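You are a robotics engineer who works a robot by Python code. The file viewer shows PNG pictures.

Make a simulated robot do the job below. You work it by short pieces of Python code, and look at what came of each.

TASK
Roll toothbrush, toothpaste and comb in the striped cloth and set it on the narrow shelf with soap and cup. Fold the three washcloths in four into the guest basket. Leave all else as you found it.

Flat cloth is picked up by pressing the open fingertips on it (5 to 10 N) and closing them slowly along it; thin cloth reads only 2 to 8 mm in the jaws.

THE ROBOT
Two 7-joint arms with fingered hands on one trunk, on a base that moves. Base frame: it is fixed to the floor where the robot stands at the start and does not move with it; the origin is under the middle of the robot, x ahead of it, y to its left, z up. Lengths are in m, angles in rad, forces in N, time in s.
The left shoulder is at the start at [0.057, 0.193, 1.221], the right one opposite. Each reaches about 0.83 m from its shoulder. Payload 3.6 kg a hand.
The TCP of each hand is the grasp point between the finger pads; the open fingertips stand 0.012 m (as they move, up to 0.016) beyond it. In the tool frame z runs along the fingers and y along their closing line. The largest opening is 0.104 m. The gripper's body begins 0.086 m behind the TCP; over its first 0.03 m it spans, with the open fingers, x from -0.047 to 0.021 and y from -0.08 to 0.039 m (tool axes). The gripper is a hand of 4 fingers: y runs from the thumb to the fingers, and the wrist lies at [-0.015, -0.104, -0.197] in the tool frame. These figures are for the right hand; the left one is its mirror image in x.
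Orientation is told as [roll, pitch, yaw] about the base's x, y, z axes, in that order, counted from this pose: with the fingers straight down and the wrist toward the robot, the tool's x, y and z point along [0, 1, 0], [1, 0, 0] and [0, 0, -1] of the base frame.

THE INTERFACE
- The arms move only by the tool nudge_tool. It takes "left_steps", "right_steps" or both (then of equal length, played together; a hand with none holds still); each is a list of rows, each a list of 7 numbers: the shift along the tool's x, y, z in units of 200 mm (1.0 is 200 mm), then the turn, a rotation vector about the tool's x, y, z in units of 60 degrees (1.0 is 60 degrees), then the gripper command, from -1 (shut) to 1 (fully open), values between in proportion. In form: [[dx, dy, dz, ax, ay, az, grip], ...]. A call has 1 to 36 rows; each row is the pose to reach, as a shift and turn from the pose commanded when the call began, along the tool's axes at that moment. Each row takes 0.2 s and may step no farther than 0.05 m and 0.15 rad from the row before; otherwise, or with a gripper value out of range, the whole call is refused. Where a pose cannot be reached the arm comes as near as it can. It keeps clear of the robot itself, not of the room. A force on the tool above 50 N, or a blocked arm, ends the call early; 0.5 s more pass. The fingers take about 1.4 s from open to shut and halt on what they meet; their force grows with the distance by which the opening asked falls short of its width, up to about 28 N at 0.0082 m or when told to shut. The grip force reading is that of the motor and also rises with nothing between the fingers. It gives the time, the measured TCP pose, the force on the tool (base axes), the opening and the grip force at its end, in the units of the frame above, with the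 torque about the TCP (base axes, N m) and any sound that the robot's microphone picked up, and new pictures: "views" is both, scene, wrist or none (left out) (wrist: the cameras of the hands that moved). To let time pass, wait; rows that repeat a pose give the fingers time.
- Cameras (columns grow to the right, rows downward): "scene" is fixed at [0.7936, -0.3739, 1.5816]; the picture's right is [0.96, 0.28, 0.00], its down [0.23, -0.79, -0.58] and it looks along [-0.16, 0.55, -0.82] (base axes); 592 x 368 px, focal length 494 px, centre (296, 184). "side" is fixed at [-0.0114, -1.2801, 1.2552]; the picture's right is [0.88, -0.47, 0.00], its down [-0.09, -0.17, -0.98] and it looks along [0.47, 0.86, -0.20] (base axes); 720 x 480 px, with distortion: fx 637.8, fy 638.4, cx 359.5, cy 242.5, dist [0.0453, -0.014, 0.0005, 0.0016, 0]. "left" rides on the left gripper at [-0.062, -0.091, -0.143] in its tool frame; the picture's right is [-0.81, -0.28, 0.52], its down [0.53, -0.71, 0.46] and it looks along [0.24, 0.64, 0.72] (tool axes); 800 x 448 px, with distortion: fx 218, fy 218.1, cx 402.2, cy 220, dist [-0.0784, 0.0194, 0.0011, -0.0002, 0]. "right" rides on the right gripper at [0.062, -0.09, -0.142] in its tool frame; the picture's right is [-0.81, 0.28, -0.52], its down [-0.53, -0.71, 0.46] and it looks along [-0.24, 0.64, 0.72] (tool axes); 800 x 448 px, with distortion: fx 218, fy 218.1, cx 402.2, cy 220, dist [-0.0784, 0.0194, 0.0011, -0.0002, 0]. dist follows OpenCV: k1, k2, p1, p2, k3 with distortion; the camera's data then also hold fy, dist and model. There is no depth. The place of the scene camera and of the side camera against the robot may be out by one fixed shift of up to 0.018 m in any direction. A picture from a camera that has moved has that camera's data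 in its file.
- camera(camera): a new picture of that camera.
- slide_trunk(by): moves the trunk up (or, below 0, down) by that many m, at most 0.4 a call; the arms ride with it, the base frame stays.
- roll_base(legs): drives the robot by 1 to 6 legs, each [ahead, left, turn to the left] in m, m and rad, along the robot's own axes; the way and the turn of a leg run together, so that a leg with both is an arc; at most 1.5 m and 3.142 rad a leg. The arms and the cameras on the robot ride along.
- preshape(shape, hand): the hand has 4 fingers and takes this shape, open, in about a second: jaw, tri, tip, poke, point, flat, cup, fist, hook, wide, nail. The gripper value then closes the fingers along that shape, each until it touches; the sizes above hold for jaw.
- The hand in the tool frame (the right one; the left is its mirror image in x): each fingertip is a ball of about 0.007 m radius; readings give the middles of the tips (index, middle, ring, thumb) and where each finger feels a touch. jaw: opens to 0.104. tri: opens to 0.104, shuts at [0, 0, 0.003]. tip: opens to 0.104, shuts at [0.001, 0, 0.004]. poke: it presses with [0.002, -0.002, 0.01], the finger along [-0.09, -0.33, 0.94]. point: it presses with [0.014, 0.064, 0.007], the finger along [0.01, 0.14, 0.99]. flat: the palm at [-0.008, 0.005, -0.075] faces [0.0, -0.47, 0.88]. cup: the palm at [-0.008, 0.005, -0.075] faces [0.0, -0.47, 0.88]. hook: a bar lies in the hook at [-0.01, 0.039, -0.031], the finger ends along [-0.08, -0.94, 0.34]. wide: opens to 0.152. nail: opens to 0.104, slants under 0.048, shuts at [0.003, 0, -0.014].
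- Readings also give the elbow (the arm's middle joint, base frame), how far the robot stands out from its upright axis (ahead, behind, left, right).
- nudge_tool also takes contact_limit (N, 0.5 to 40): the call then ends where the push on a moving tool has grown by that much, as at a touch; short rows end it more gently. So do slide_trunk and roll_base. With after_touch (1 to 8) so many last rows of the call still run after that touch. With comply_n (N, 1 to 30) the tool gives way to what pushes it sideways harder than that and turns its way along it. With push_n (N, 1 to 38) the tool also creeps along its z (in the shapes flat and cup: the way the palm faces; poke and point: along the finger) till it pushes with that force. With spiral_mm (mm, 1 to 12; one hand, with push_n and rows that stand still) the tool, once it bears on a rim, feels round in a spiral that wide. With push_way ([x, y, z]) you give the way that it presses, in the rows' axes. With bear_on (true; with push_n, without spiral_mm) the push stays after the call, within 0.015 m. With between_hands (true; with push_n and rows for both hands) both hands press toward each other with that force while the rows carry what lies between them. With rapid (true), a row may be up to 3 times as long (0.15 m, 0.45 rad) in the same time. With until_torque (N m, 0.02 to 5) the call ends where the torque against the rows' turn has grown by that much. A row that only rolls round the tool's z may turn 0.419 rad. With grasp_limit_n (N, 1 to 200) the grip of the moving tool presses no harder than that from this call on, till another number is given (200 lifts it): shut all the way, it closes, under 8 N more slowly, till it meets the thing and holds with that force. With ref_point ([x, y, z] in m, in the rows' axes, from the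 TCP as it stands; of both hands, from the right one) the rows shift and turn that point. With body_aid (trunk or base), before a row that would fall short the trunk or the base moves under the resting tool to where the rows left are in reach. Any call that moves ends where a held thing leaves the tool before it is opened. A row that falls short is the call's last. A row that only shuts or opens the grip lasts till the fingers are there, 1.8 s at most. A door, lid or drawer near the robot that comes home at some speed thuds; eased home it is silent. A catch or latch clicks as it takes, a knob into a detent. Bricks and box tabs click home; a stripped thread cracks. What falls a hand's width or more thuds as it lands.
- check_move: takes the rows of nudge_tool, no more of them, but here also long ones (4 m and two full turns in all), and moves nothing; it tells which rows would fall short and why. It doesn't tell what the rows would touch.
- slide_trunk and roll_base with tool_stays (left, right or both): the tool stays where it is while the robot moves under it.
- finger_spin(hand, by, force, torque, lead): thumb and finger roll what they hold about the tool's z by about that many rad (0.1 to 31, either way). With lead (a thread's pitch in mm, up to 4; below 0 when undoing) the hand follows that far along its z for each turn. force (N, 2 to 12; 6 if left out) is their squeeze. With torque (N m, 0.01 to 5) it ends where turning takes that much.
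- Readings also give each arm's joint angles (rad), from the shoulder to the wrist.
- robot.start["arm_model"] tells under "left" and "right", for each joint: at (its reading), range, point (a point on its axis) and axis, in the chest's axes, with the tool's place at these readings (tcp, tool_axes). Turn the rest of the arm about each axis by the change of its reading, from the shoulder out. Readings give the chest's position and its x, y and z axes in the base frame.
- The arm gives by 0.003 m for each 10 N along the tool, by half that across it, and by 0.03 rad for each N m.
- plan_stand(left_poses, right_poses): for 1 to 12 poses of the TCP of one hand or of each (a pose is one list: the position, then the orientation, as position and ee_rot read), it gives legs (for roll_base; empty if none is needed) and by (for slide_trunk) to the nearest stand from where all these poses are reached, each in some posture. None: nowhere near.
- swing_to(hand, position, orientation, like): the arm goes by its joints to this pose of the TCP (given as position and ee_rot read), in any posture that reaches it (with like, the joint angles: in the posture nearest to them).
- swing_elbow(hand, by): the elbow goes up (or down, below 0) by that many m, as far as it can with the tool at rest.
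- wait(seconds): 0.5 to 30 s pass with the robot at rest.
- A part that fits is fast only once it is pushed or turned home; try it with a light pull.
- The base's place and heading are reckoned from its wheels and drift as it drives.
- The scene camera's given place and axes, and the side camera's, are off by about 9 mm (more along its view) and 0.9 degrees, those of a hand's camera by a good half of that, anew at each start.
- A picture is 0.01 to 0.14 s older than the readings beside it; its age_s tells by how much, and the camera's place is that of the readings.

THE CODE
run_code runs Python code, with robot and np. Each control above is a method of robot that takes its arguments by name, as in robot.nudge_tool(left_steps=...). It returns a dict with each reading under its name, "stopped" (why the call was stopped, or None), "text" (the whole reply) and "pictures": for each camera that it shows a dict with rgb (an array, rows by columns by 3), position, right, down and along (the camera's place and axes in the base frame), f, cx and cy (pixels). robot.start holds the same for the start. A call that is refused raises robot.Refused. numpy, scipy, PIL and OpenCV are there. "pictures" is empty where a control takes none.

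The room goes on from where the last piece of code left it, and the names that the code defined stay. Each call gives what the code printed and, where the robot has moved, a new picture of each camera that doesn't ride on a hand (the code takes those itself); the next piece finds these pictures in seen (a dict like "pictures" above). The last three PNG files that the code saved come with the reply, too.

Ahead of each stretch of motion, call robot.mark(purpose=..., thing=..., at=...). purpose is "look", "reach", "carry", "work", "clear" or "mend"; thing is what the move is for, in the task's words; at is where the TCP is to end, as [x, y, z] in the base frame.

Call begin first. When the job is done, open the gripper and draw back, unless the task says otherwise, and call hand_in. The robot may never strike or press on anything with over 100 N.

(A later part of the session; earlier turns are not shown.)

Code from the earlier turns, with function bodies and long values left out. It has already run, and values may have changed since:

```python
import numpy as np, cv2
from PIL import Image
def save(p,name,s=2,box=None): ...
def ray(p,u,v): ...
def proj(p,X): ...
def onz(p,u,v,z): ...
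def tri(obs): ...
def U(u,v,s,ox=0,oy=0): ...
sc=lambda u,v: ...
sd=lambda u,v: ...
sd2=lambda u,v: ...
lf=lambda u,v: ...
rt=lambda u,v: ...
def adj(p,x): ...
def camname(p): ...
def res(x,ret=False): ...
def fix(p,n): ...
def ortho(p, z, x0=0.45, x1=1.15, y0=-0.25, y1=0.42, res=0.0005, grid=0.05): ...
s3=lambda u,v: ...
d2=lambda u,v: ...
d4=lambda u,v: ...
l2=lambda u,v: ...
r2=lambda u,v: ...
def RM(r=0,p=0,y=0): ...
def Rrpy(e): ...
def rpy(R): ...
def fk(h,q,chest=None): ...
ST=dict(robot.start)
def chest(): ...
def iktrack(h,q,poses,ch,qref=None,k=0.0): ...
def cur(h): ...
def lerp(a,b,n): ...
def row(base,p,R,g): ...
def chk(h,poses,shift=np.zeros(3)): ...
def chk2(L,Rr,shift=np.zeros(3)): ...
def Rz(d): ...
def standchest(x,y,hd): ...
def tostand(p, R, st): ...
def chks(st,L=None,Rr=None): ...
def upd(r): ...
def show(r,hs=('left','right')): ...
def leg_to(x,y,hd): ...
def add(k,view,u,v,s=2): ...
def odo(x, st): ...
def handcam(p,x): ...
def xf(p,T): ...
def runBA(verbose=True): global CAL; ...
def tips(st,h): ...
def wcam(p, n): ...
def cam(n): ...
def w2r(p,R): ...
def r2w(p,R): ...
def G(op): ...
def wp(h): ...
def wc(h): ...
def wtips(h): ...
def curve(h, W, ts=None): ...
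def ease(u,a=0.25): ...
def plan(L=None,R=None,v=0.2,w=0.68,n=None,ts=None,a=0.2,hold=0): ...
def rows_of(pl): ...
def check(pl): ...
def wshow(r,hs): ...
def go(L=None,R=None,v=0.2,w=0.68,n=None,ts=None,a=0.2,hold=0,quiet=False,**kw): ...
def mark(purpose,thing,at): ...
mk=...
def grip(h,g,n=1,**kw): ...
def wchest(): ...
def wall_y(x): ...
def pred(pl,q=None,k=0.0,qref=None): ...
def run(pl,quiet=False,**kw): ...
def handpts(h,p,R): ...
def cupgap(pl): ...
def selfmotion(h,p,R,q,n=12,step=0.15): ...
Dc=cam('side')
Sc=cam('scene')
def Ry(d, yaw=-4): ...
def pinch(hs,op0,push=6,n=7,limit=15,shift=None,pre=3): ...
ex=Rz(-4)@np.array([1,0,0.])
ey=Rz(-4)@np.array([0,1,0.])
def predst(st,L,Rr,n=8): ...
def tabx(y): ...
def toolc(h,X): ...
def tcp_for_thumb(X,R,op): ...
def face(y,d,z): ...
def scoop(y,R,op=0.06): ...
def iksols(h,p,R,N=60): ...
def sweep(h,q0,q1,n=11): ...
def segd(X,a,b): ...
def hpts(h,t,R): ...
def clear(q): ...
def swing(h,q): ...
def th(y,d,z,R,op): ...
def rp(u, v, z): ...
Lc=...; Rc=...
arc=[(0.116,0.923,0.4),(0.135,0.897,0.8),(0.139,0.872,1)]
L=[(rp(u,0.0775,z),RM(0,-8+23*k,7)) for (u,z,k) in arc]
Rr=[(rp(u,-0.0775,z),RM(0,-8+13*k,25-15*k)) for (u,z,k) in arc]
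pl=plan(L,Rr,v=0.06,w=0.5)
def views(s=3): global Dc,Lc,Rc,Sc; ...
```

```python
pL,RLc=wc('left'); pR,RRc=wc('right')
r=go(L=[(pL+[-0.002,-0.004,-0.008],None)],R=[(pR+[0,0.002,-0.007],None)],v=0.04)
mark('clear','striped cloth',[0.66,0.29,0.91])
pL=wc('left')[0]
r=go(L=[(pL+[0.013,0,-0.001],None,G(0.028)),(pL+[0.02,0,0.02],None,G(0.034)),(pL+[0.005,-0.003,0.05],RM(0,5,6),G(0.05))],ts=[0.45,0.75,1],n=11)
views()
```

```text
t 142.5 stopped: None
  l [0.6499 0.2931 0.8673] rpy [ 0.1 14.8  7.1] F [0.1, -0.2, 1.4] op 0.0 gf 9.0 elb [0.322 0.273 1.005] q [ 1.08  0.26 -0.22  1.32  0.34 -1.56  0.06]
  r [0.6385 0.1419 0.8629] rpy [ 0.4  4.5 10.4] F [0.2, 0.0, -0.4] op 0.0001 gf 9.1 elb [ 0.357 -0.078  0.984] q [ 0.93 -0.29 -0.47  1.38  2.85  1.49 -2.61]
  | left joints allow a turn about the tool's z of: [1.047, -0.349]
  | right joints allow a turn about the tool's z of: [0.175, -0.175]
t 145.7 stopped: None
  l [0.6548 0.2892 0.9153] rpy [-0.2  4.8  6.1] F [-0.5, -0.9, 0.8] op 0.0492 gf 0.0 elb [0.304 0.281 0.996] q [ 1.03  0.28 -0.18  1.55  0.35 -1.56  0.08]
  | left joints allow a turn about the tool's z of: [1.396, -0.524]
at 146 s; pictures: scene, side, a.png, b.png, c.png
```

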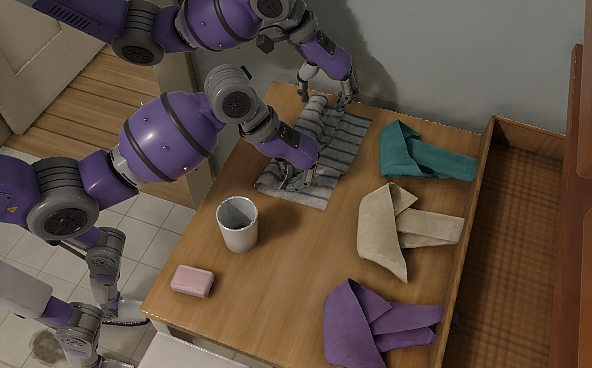

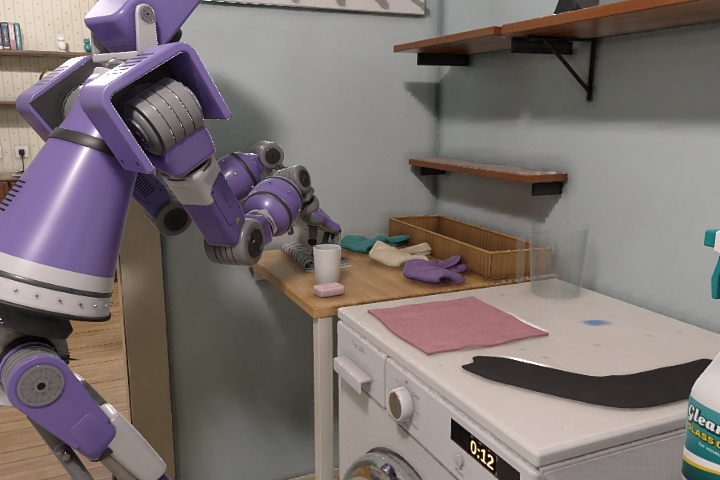

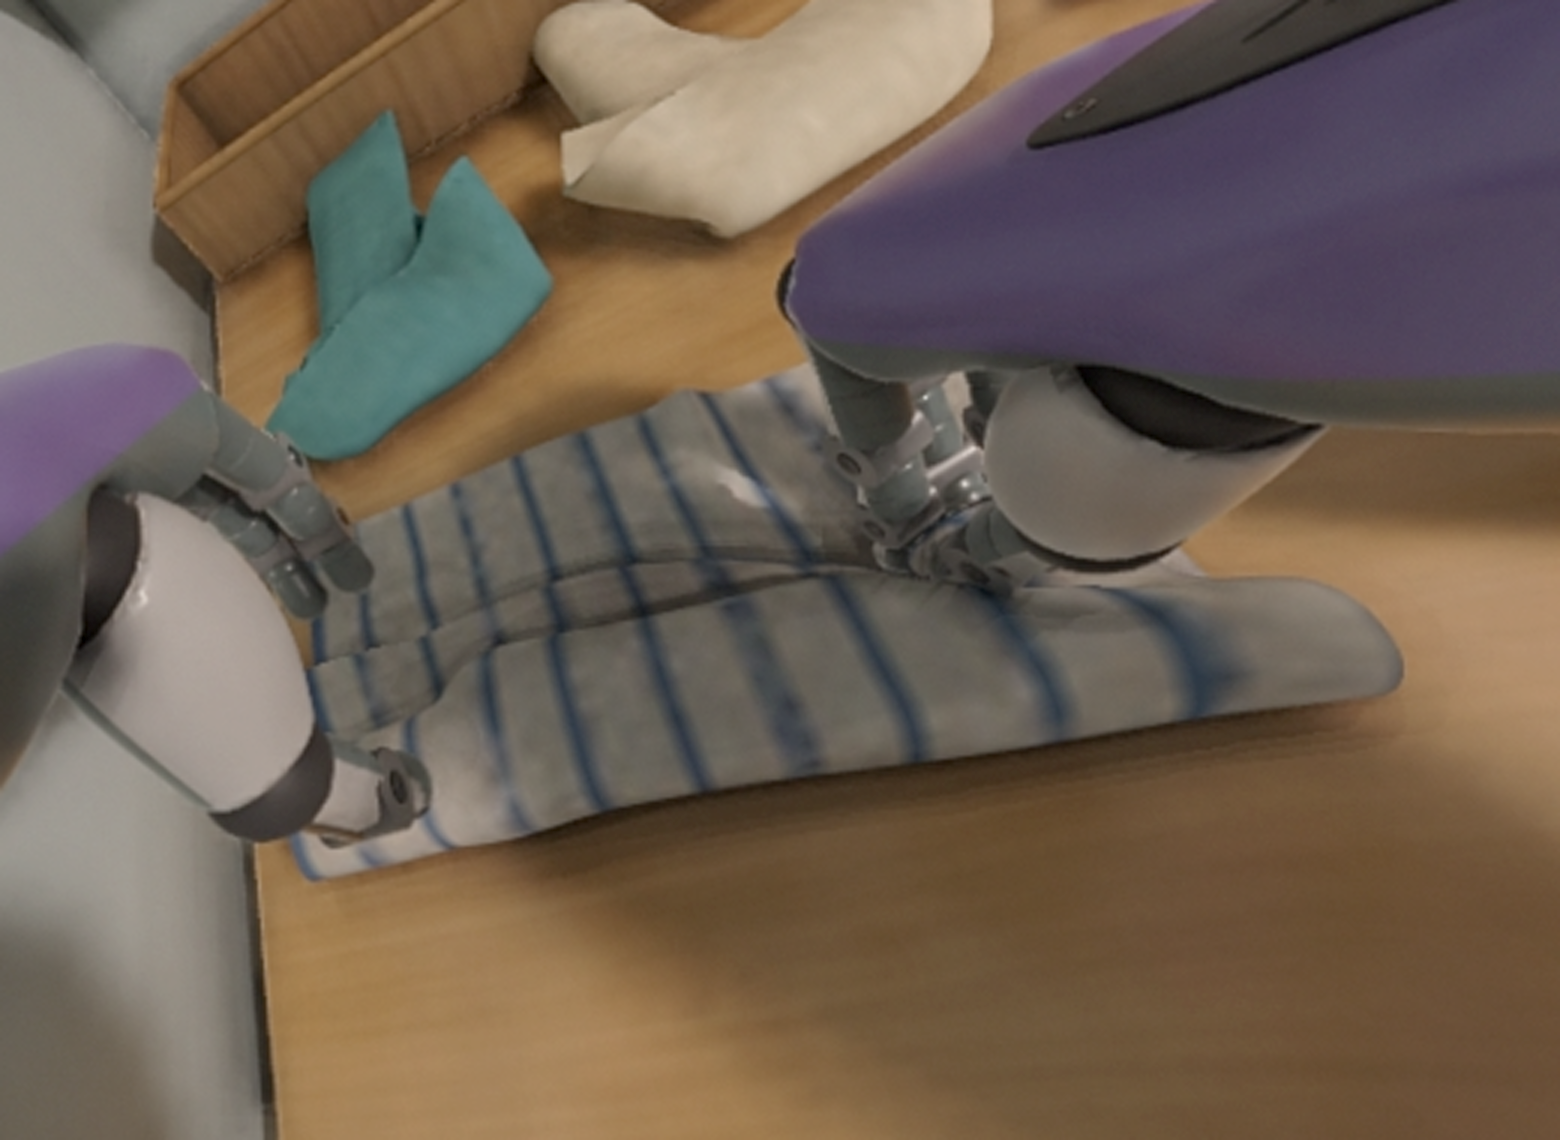

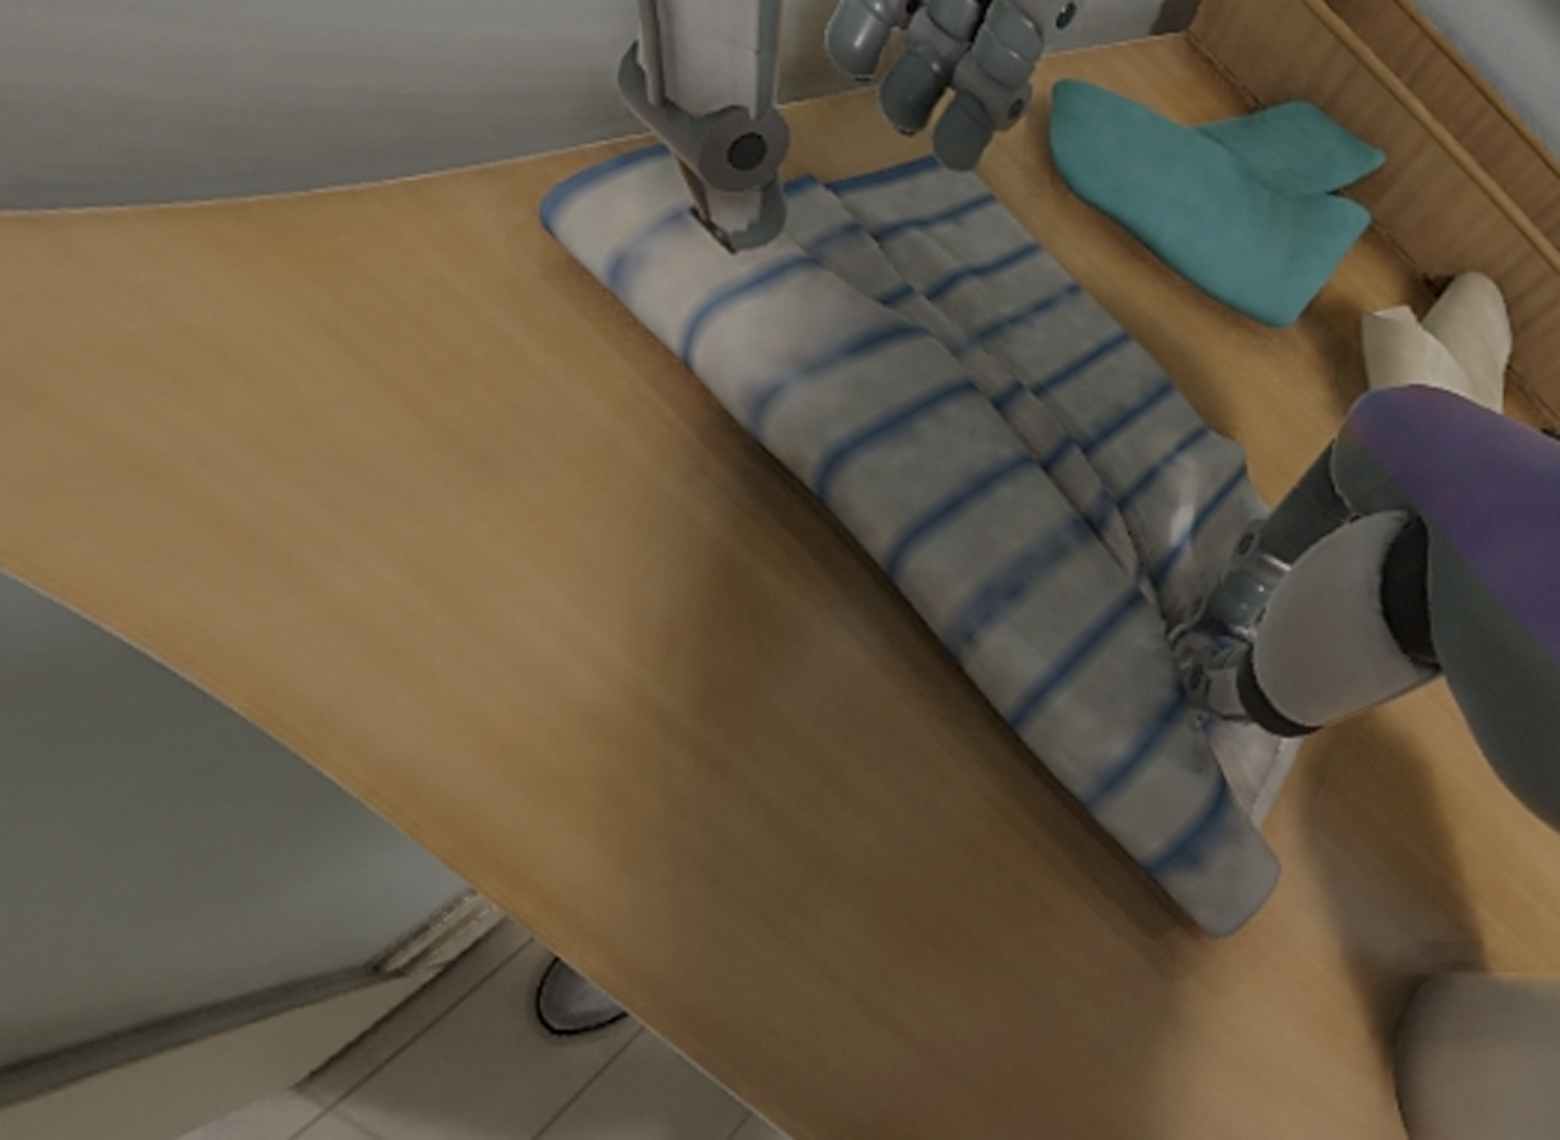

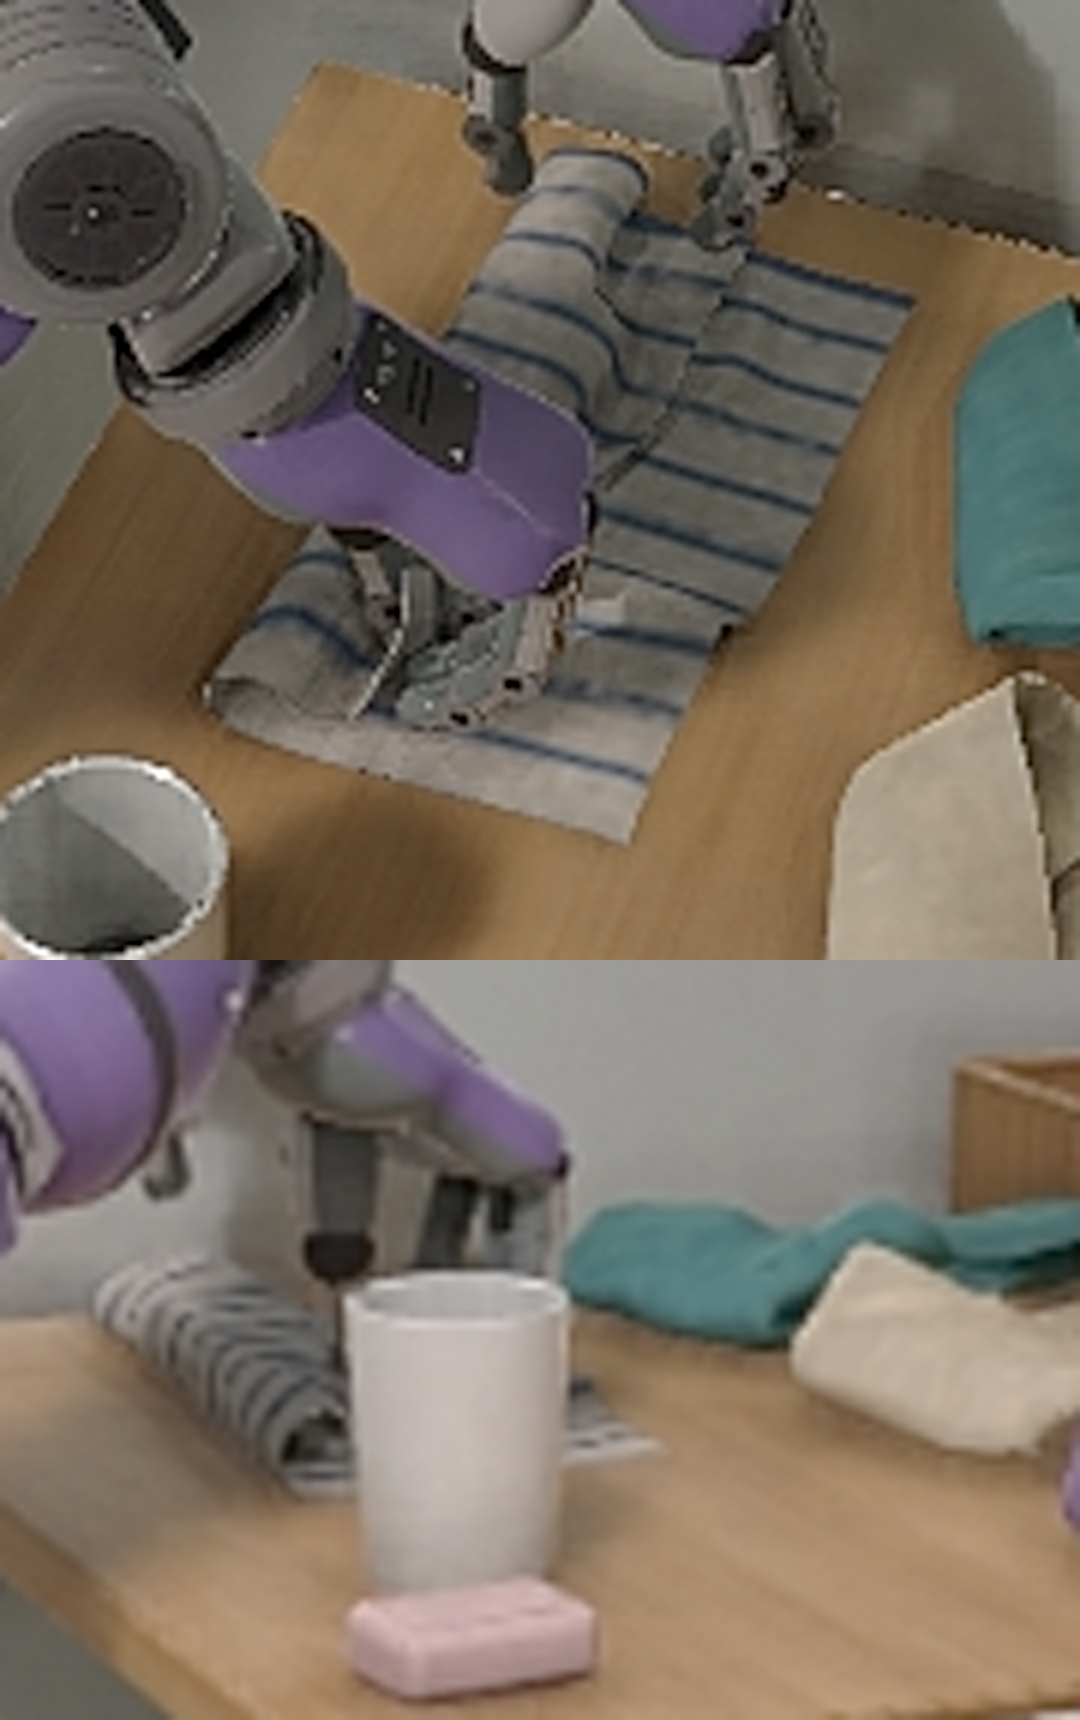

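```python
mark('clear','striped cloth',[0.56,0.0,1.0])
pR=wc('right')[0]
W=[(pR+[0.009,0.001,0.002],None,G(0.024)),(pR+[0.016,0,0.022],None,G(0.03)),(pR+[0.0,-0.02,0.085],RM(0,-5,10),G(0.05)),((0.55,0.0,1.0),RM(0,-15,10),G(0.05))]
pl=plan(R=W,ts=[0.25,0.42,0.68,1],n=20); pred(pl); cupgap(pl)
if check(pl):
    run(pl); views()
```

```text
right end q [ 0.65 -0.04 -0.55  2.41  2.74  1.83 -2.79] err 0.0001 elbow end [ 0.3   -0.171  0.926] min wall gap elbow 0.400 wrist 0.205 min elbow z 0.926
right cup gap 0.047
check 20 rows: every row is in reach
t 150.8 stopped: None
  r [ 5.4970e-01 -3.0000e-04  1.0006e+00] rpy [  0.7 -15.1   9.8] F [-0.3, -1.0, 0.6] op 0.0498 gf 0.1 elb [ 0.332 -0.206  0.933] q [ 0.73  0.1  -0.62  2.42  2.85  1.89 -2.62]
  | right joints allow a turn about the tool's z of: [0.873, -0.175]
at 151 s; pictures: scene, side, a.png, b.png, c.png
```

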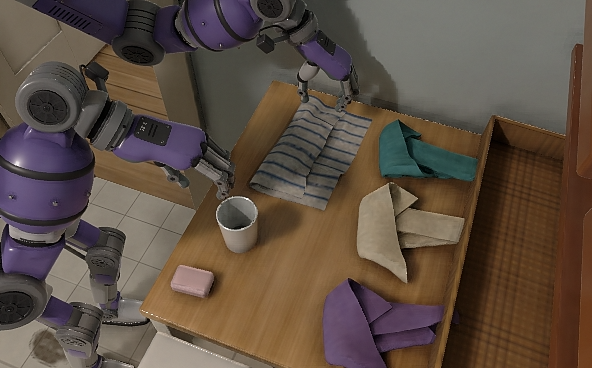

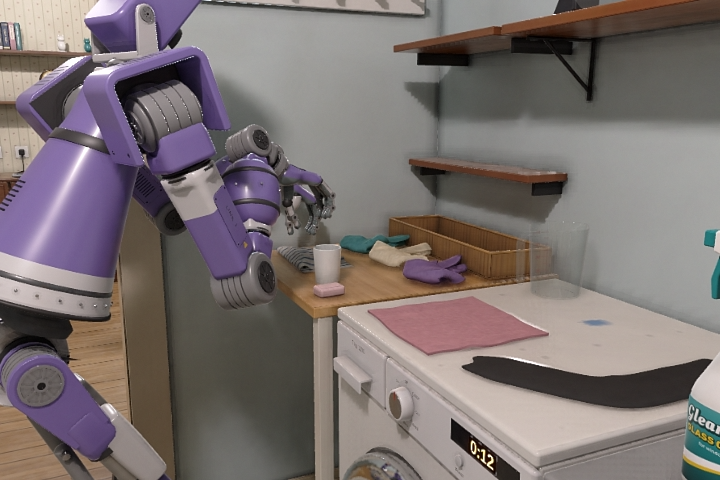

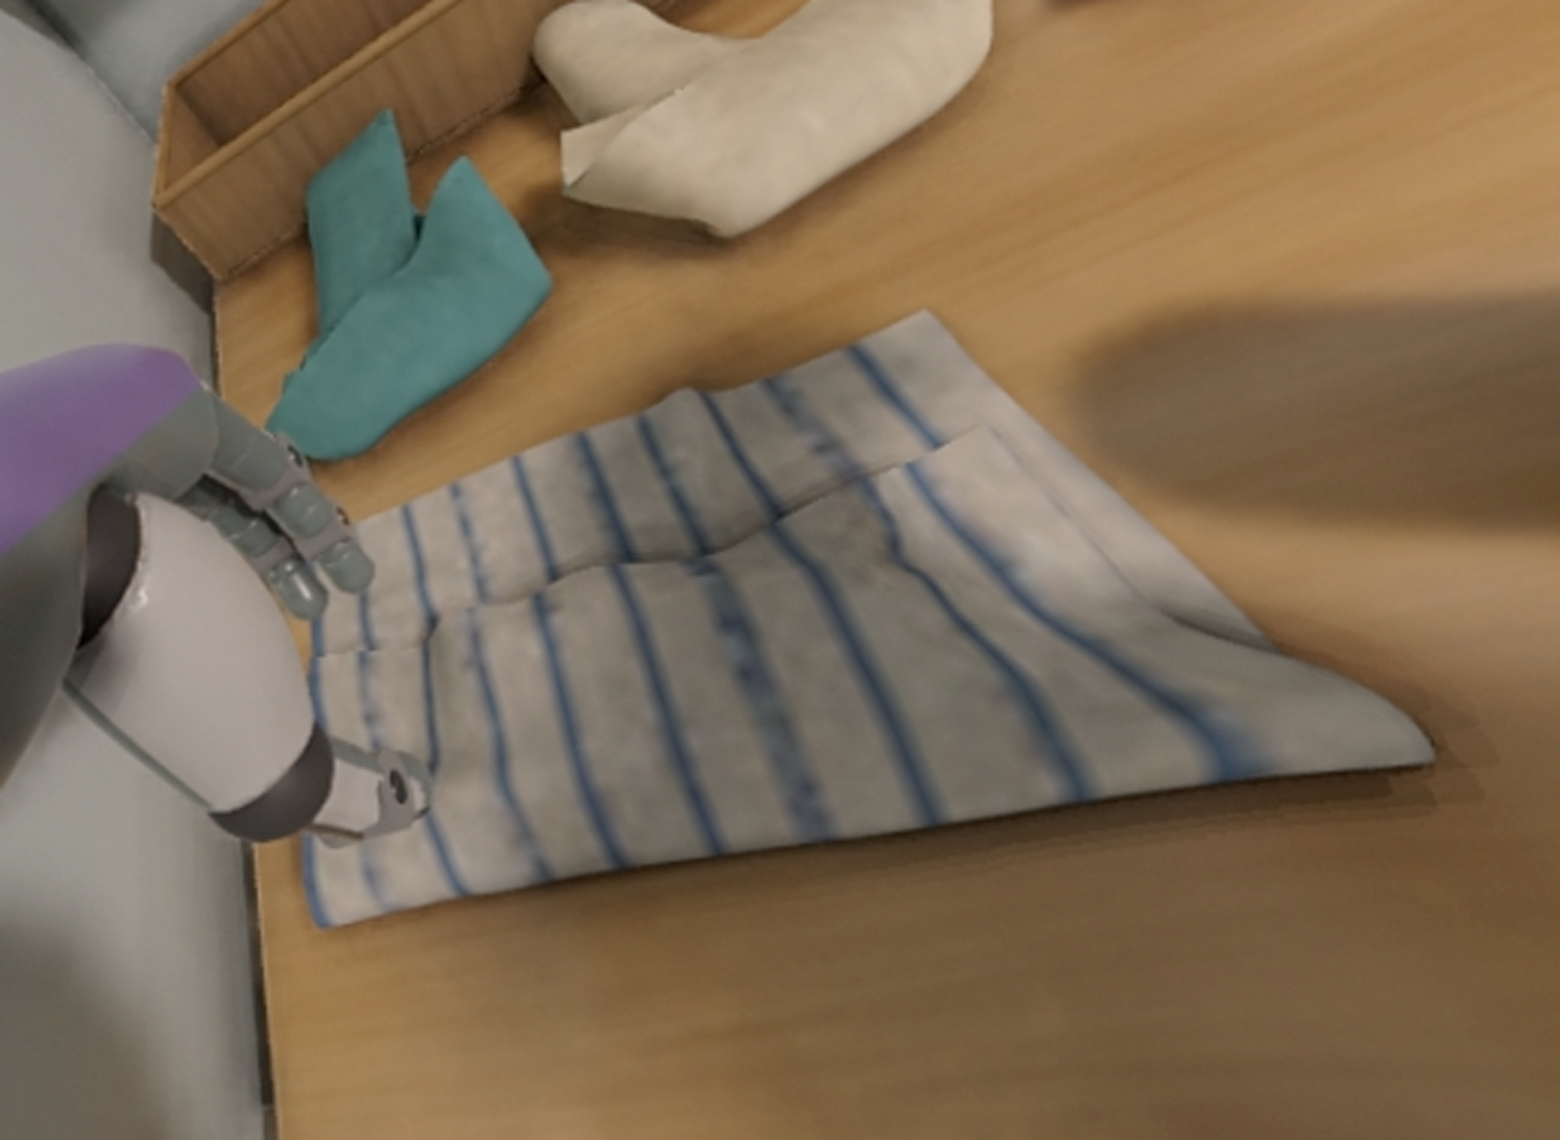

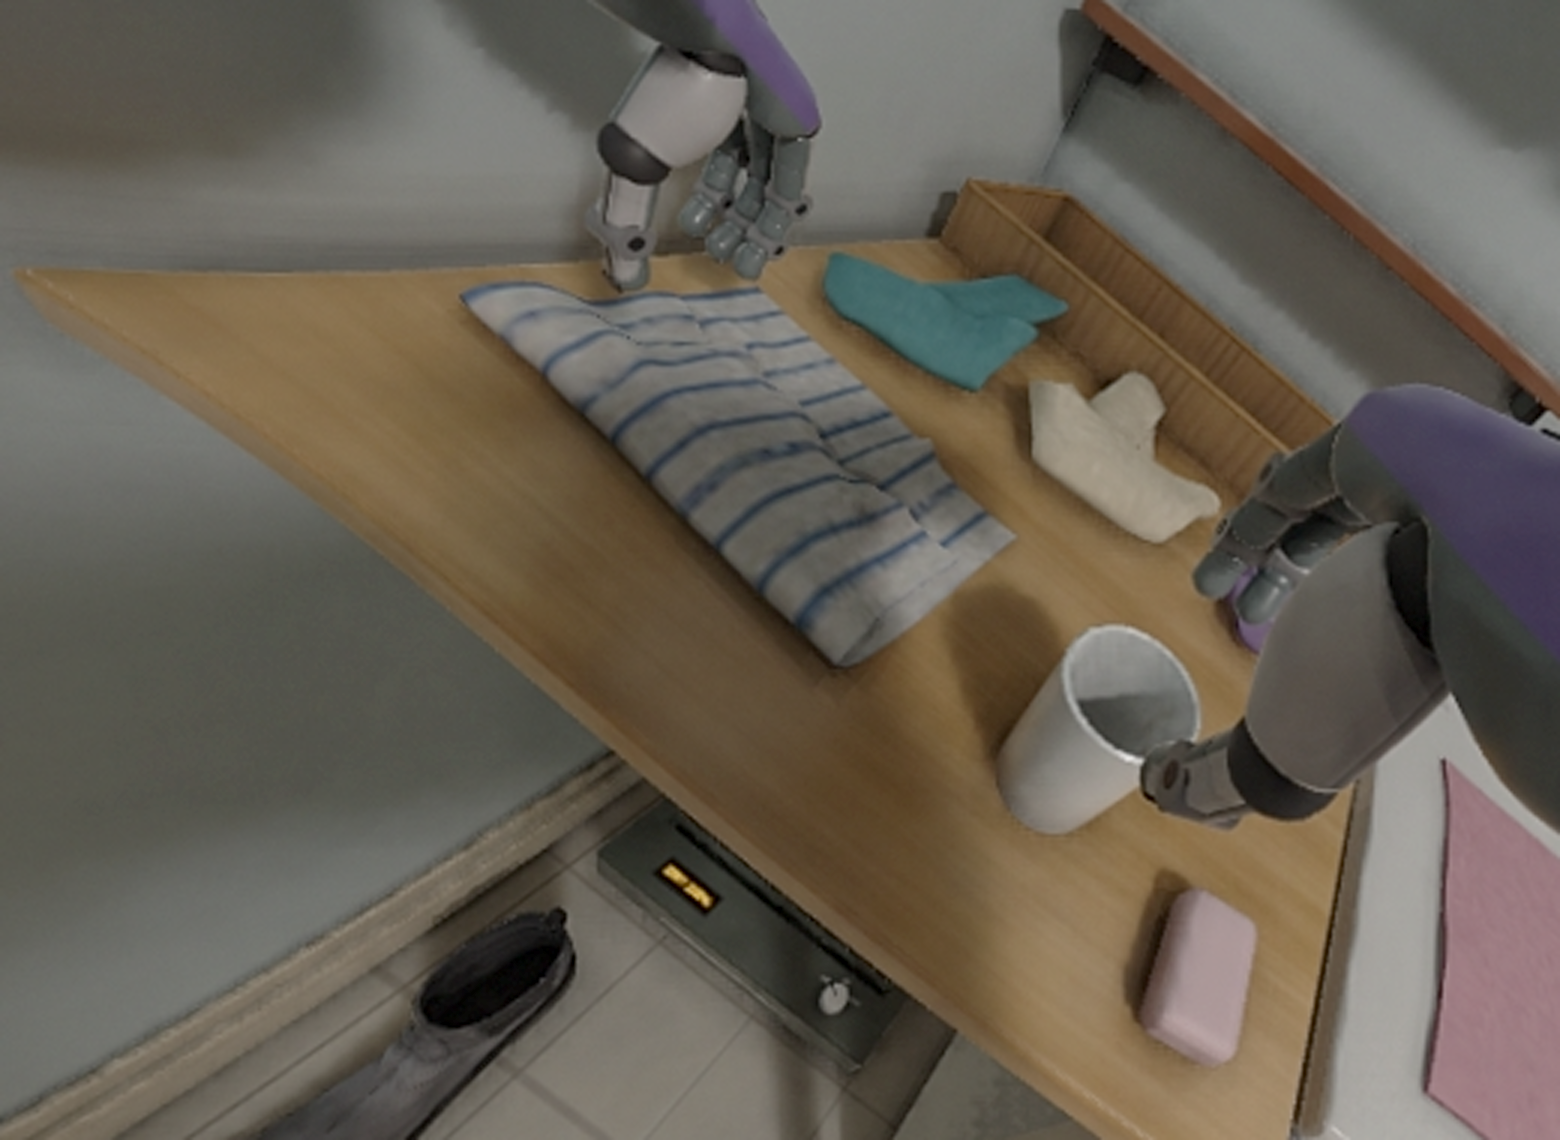

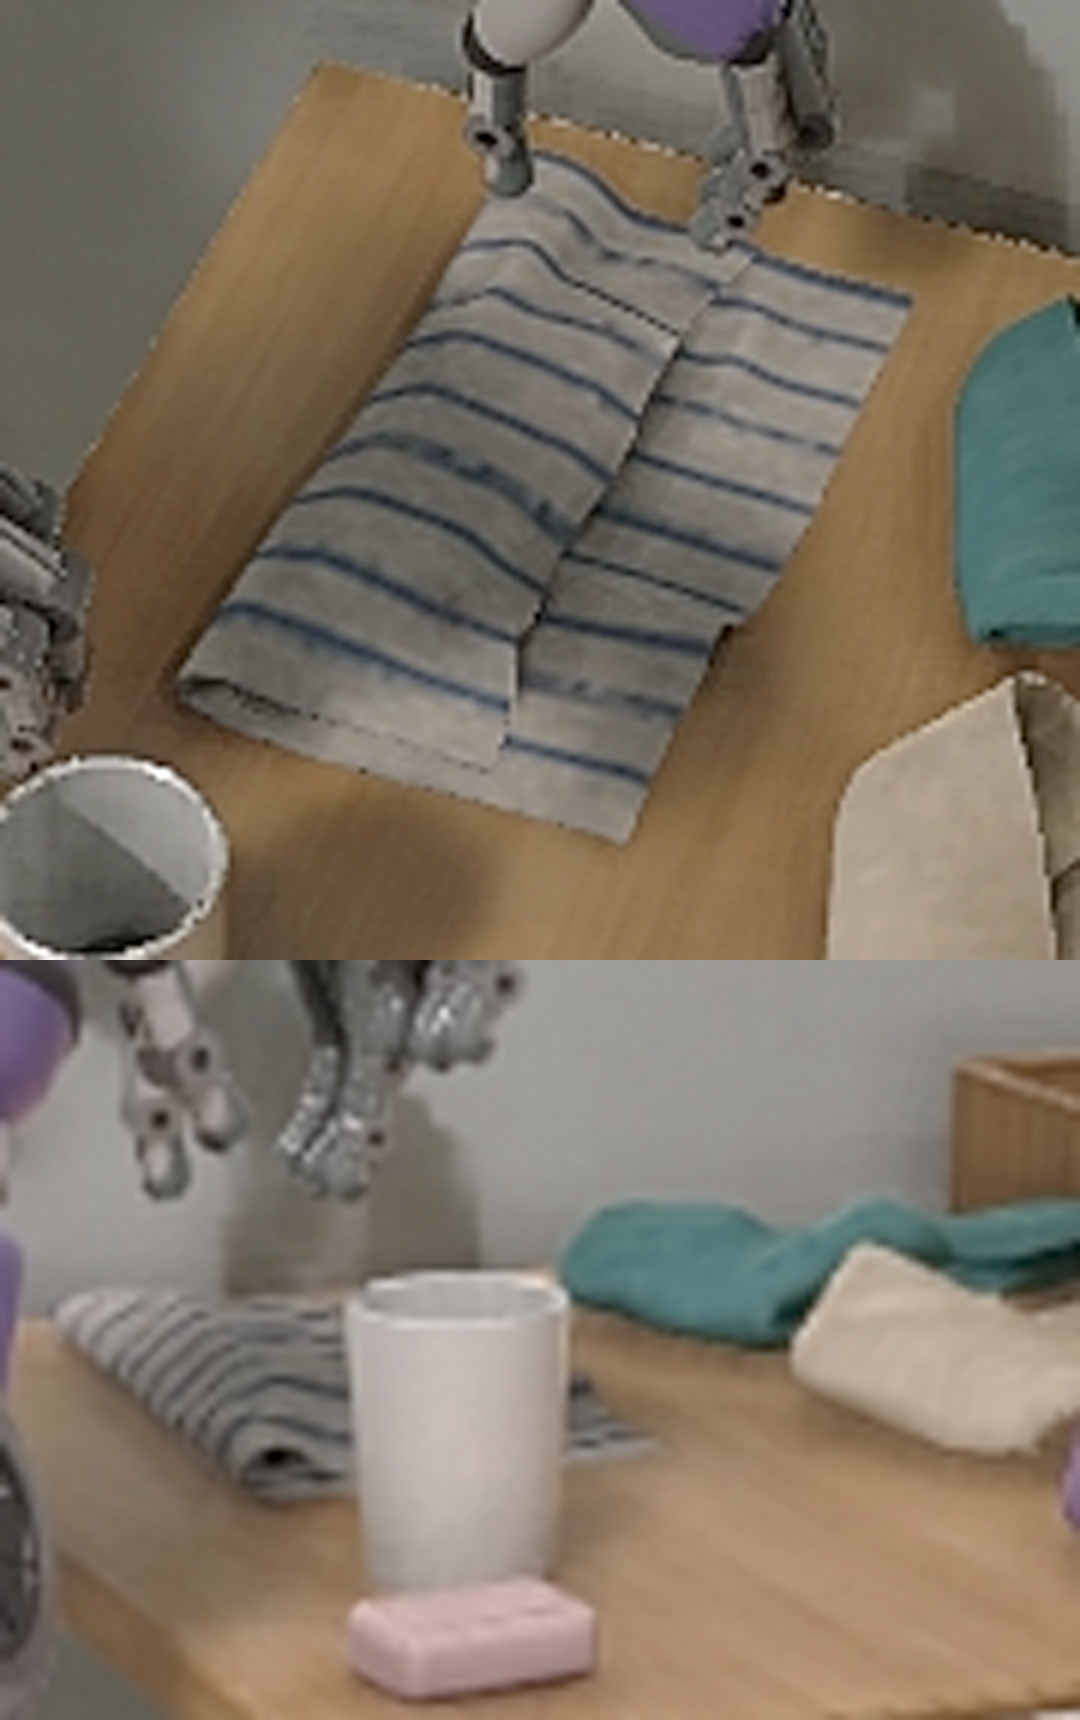

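```python
views()
```

```text
at 151 s; pictures: a.png, b.png, c.png
```

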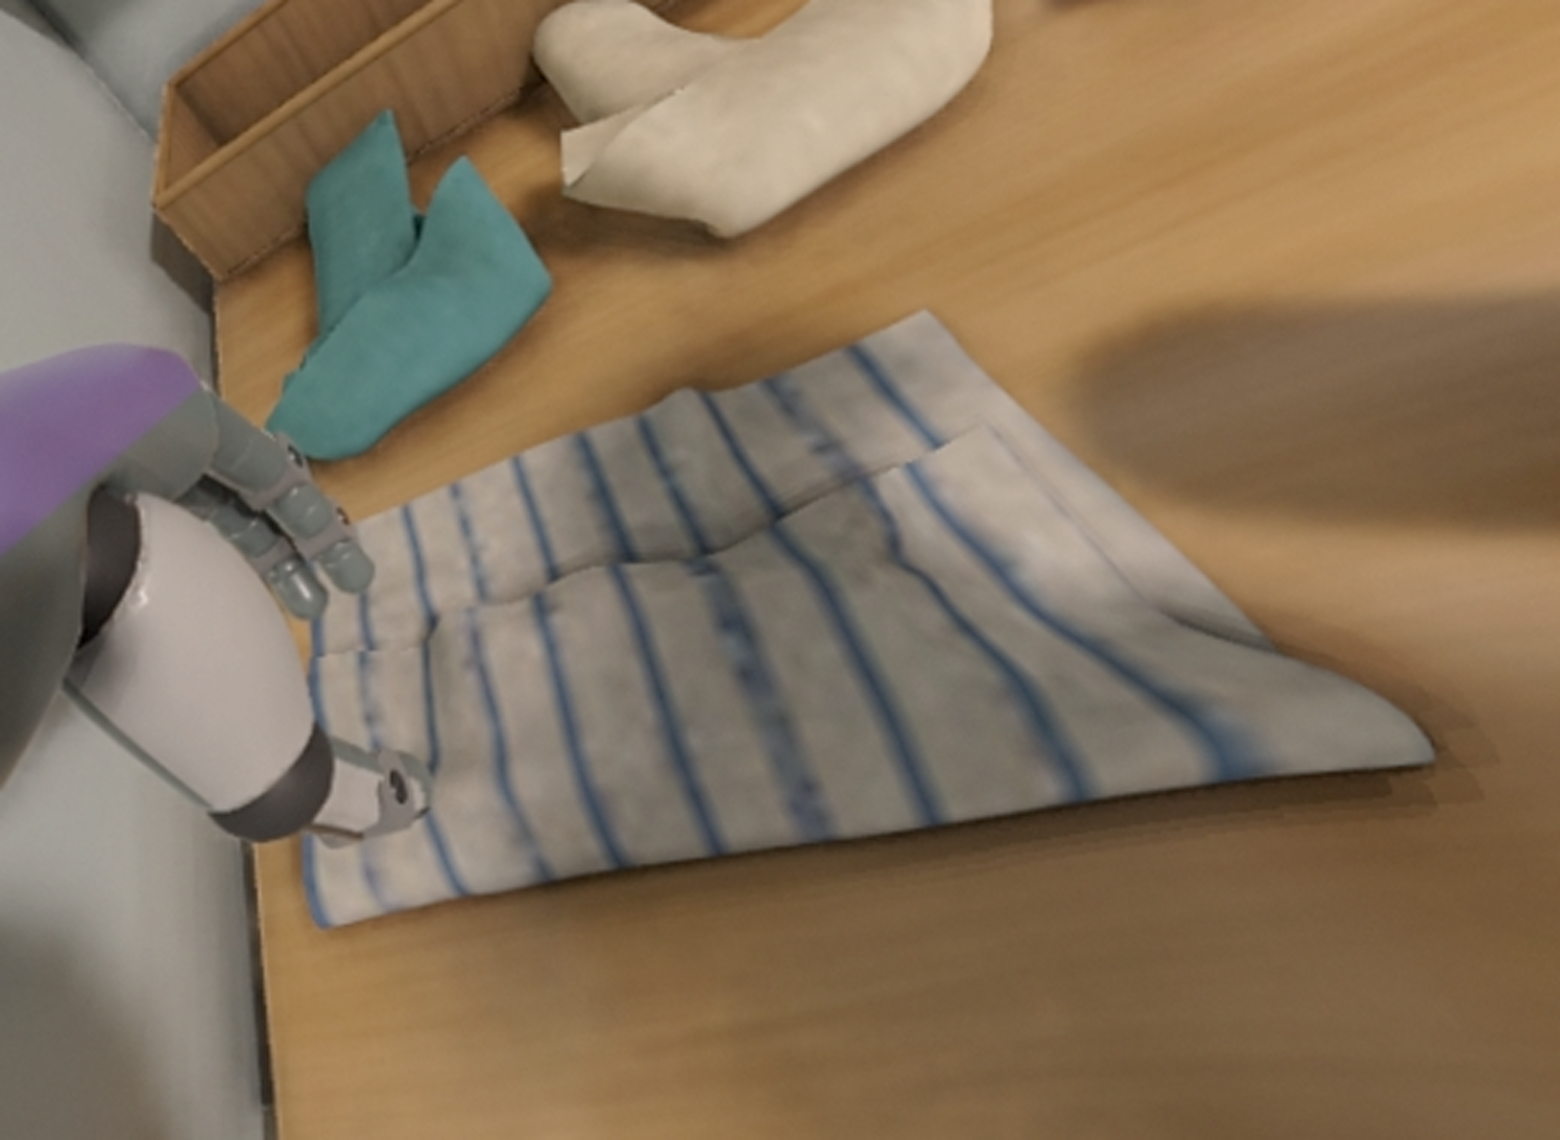

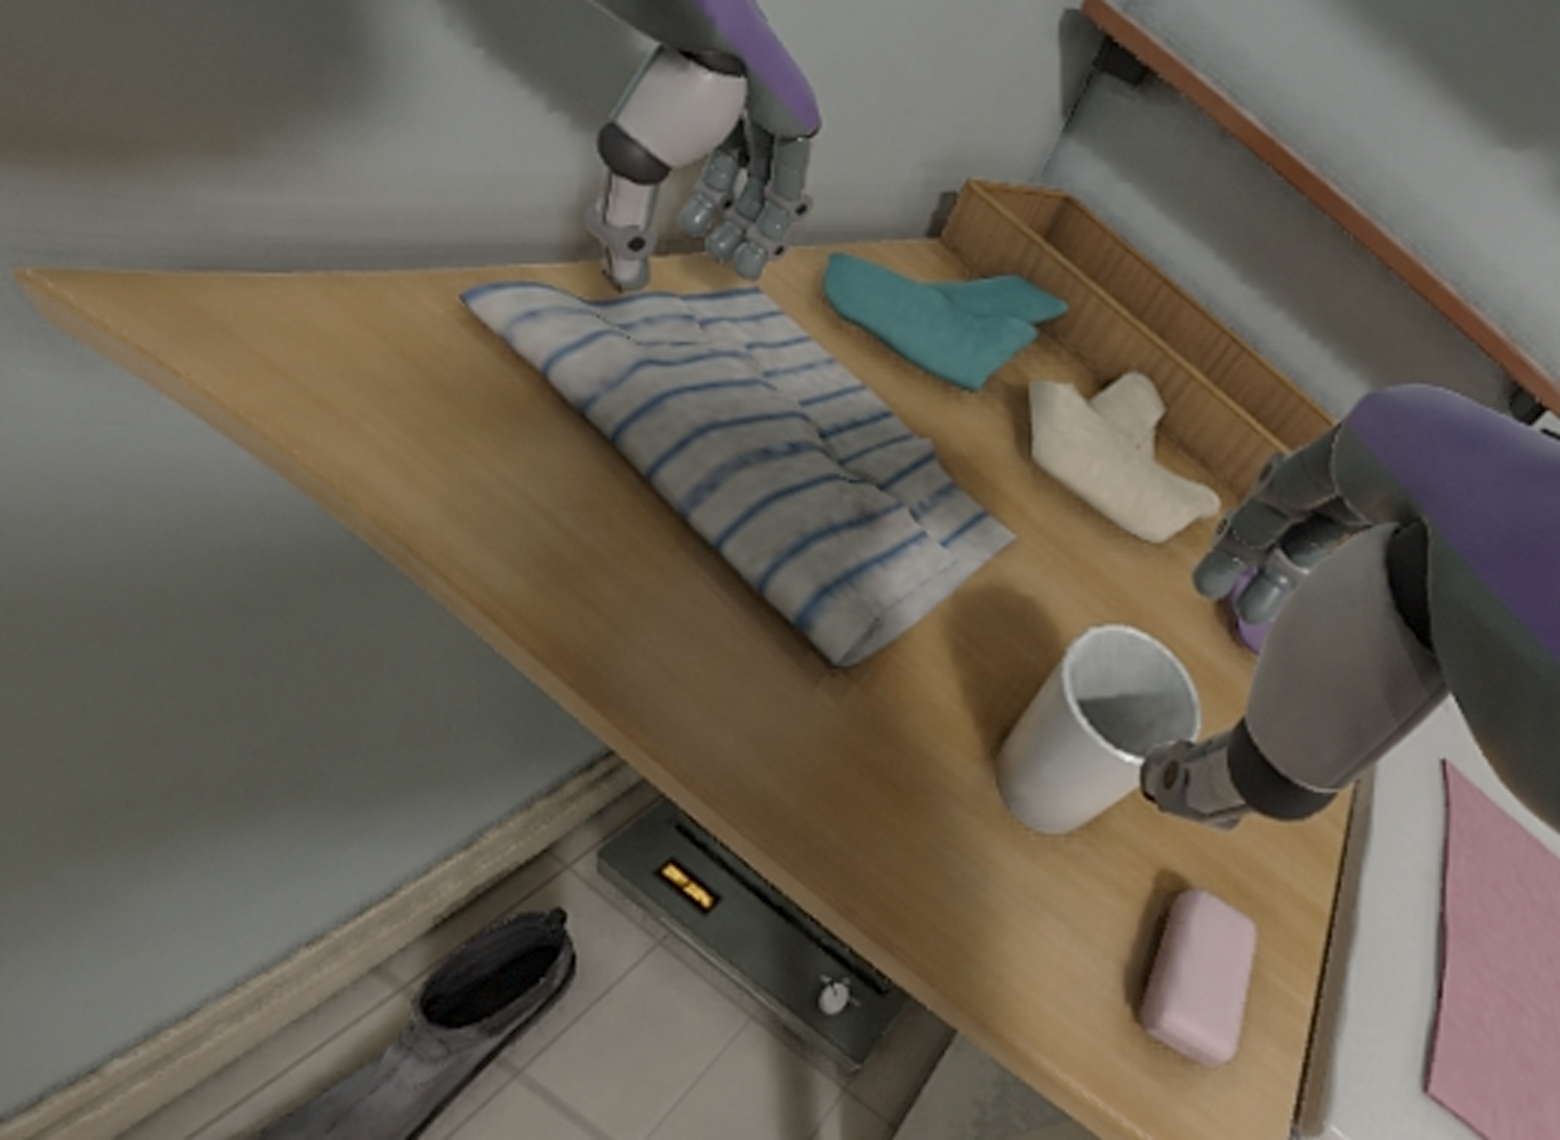

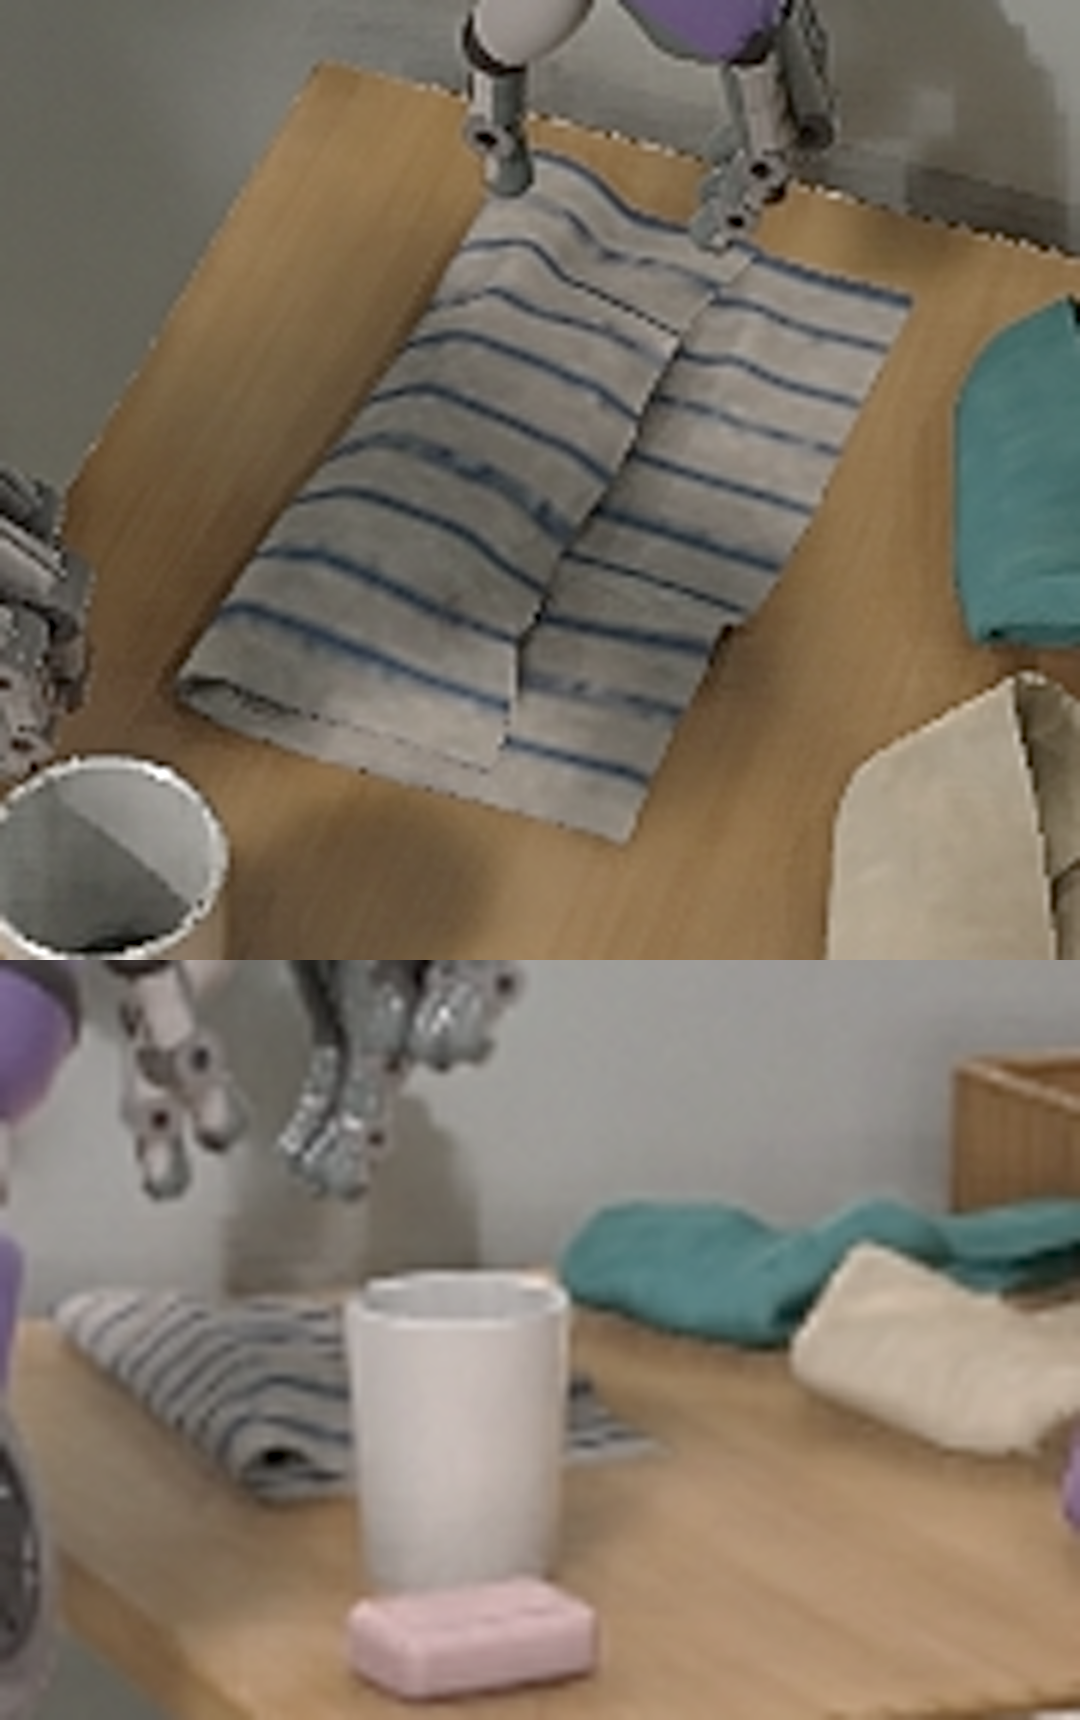

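```python
A=ortho(Sc,0.85,0.52,0.78,0.06,0.38,0.0004,0.02); B=ortho(Lc,0.85,0.52,0.78,0.06,0.38,0.0004,0.02)
Image.fromarray(np.hstack([A,B])).save('a.png')
A=ortho(Sc,0.877,0.52,0.78,0.06,0.38,0.0004,0.02); B=ortho(Rc,0.877,0.52,0.78,0.06,0.38,0.0004,0.02)
Image.fromarray(np.hstack([A,B])).save('b.png')
print(Lc['position'],Rc['position'],Sc['position'],Dc['position'])
print(ST['text'] if 'text' in ST else ST.keys())
```

```text
[0.58424579 0.22226462 1.06031927] [0.40963453 0.04061997 1.12186679] [ 0.7940631  -0.35833133  1.57877362] [-0.00701541 -1.26465143  1.23264025]
clock: 150.8
left_position: [0.655, 0.284, 0.9153]
left_ee_rot: [-0.005, 0.087, 0.102]
left_ft_force: [-0.9, -0.2, 0.3]
left_wrist_torque: [0.0, 0.0, 0.0]
left_opening: 0.0492
left_grasp_force: 0.0
left_shape: jaw
left_fingertips: [[-0.0062, 0.0321, 0.0041], [0.0108, 0.0315, 0.0048], [0.0279, 0.0317, 0.0002], [0.0013, -0.0328, 0.0032]]
left_joint angles: [1.03, 0.279, -0.185, 1.548, 0.346, -1.557, 0.084]
left_elbow: [0.3051, 0.277, 0.9941]
right_position: [0.5482, -0.0049, 1.0006]
right_ee_rot: [0.012, -0.263, 0.165]
right_ft_force: [-0.3, -1.0, 0.6]
right_wrist_torque: [0.0, -0.01, 0.04]
right_opening: 0.0498
right_grasp_force: 0.1
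right_shape: jaw
right_fingertips: [[0.0068, 0.0314, 0.0045], [-0.0112, 0.0325, 0.003], [-0.0283, 0.0329, -0.0004], [-0.0004, -0.0328, 0.003]]
right_joint angles: [0.731, 0.098, -0.625, 2.419, 2.85, 1.888, -2.615]
right_elbow: [0.3296, -0.209, 0.9332]
right joints allow a turn about the tool's z of: [0.873, -0.175]
trunk travel left (down, up): [-0.451, 0.085]
robot x, y, heading: [0.1142, -0.0437, 0.209]
stands out: [0.669, 0.26, 0.336, 0.28]
chest position: [0.1485, -0.036, 1.2297]
chest axes: [[0.9003, 0.1899, -0.3917], [-0.2065, 0.9785, 0.0], [0.3832, 0.0809, 0.9201]]
stops so far: 1
at 151 s; pictures: a.png, b.png
```

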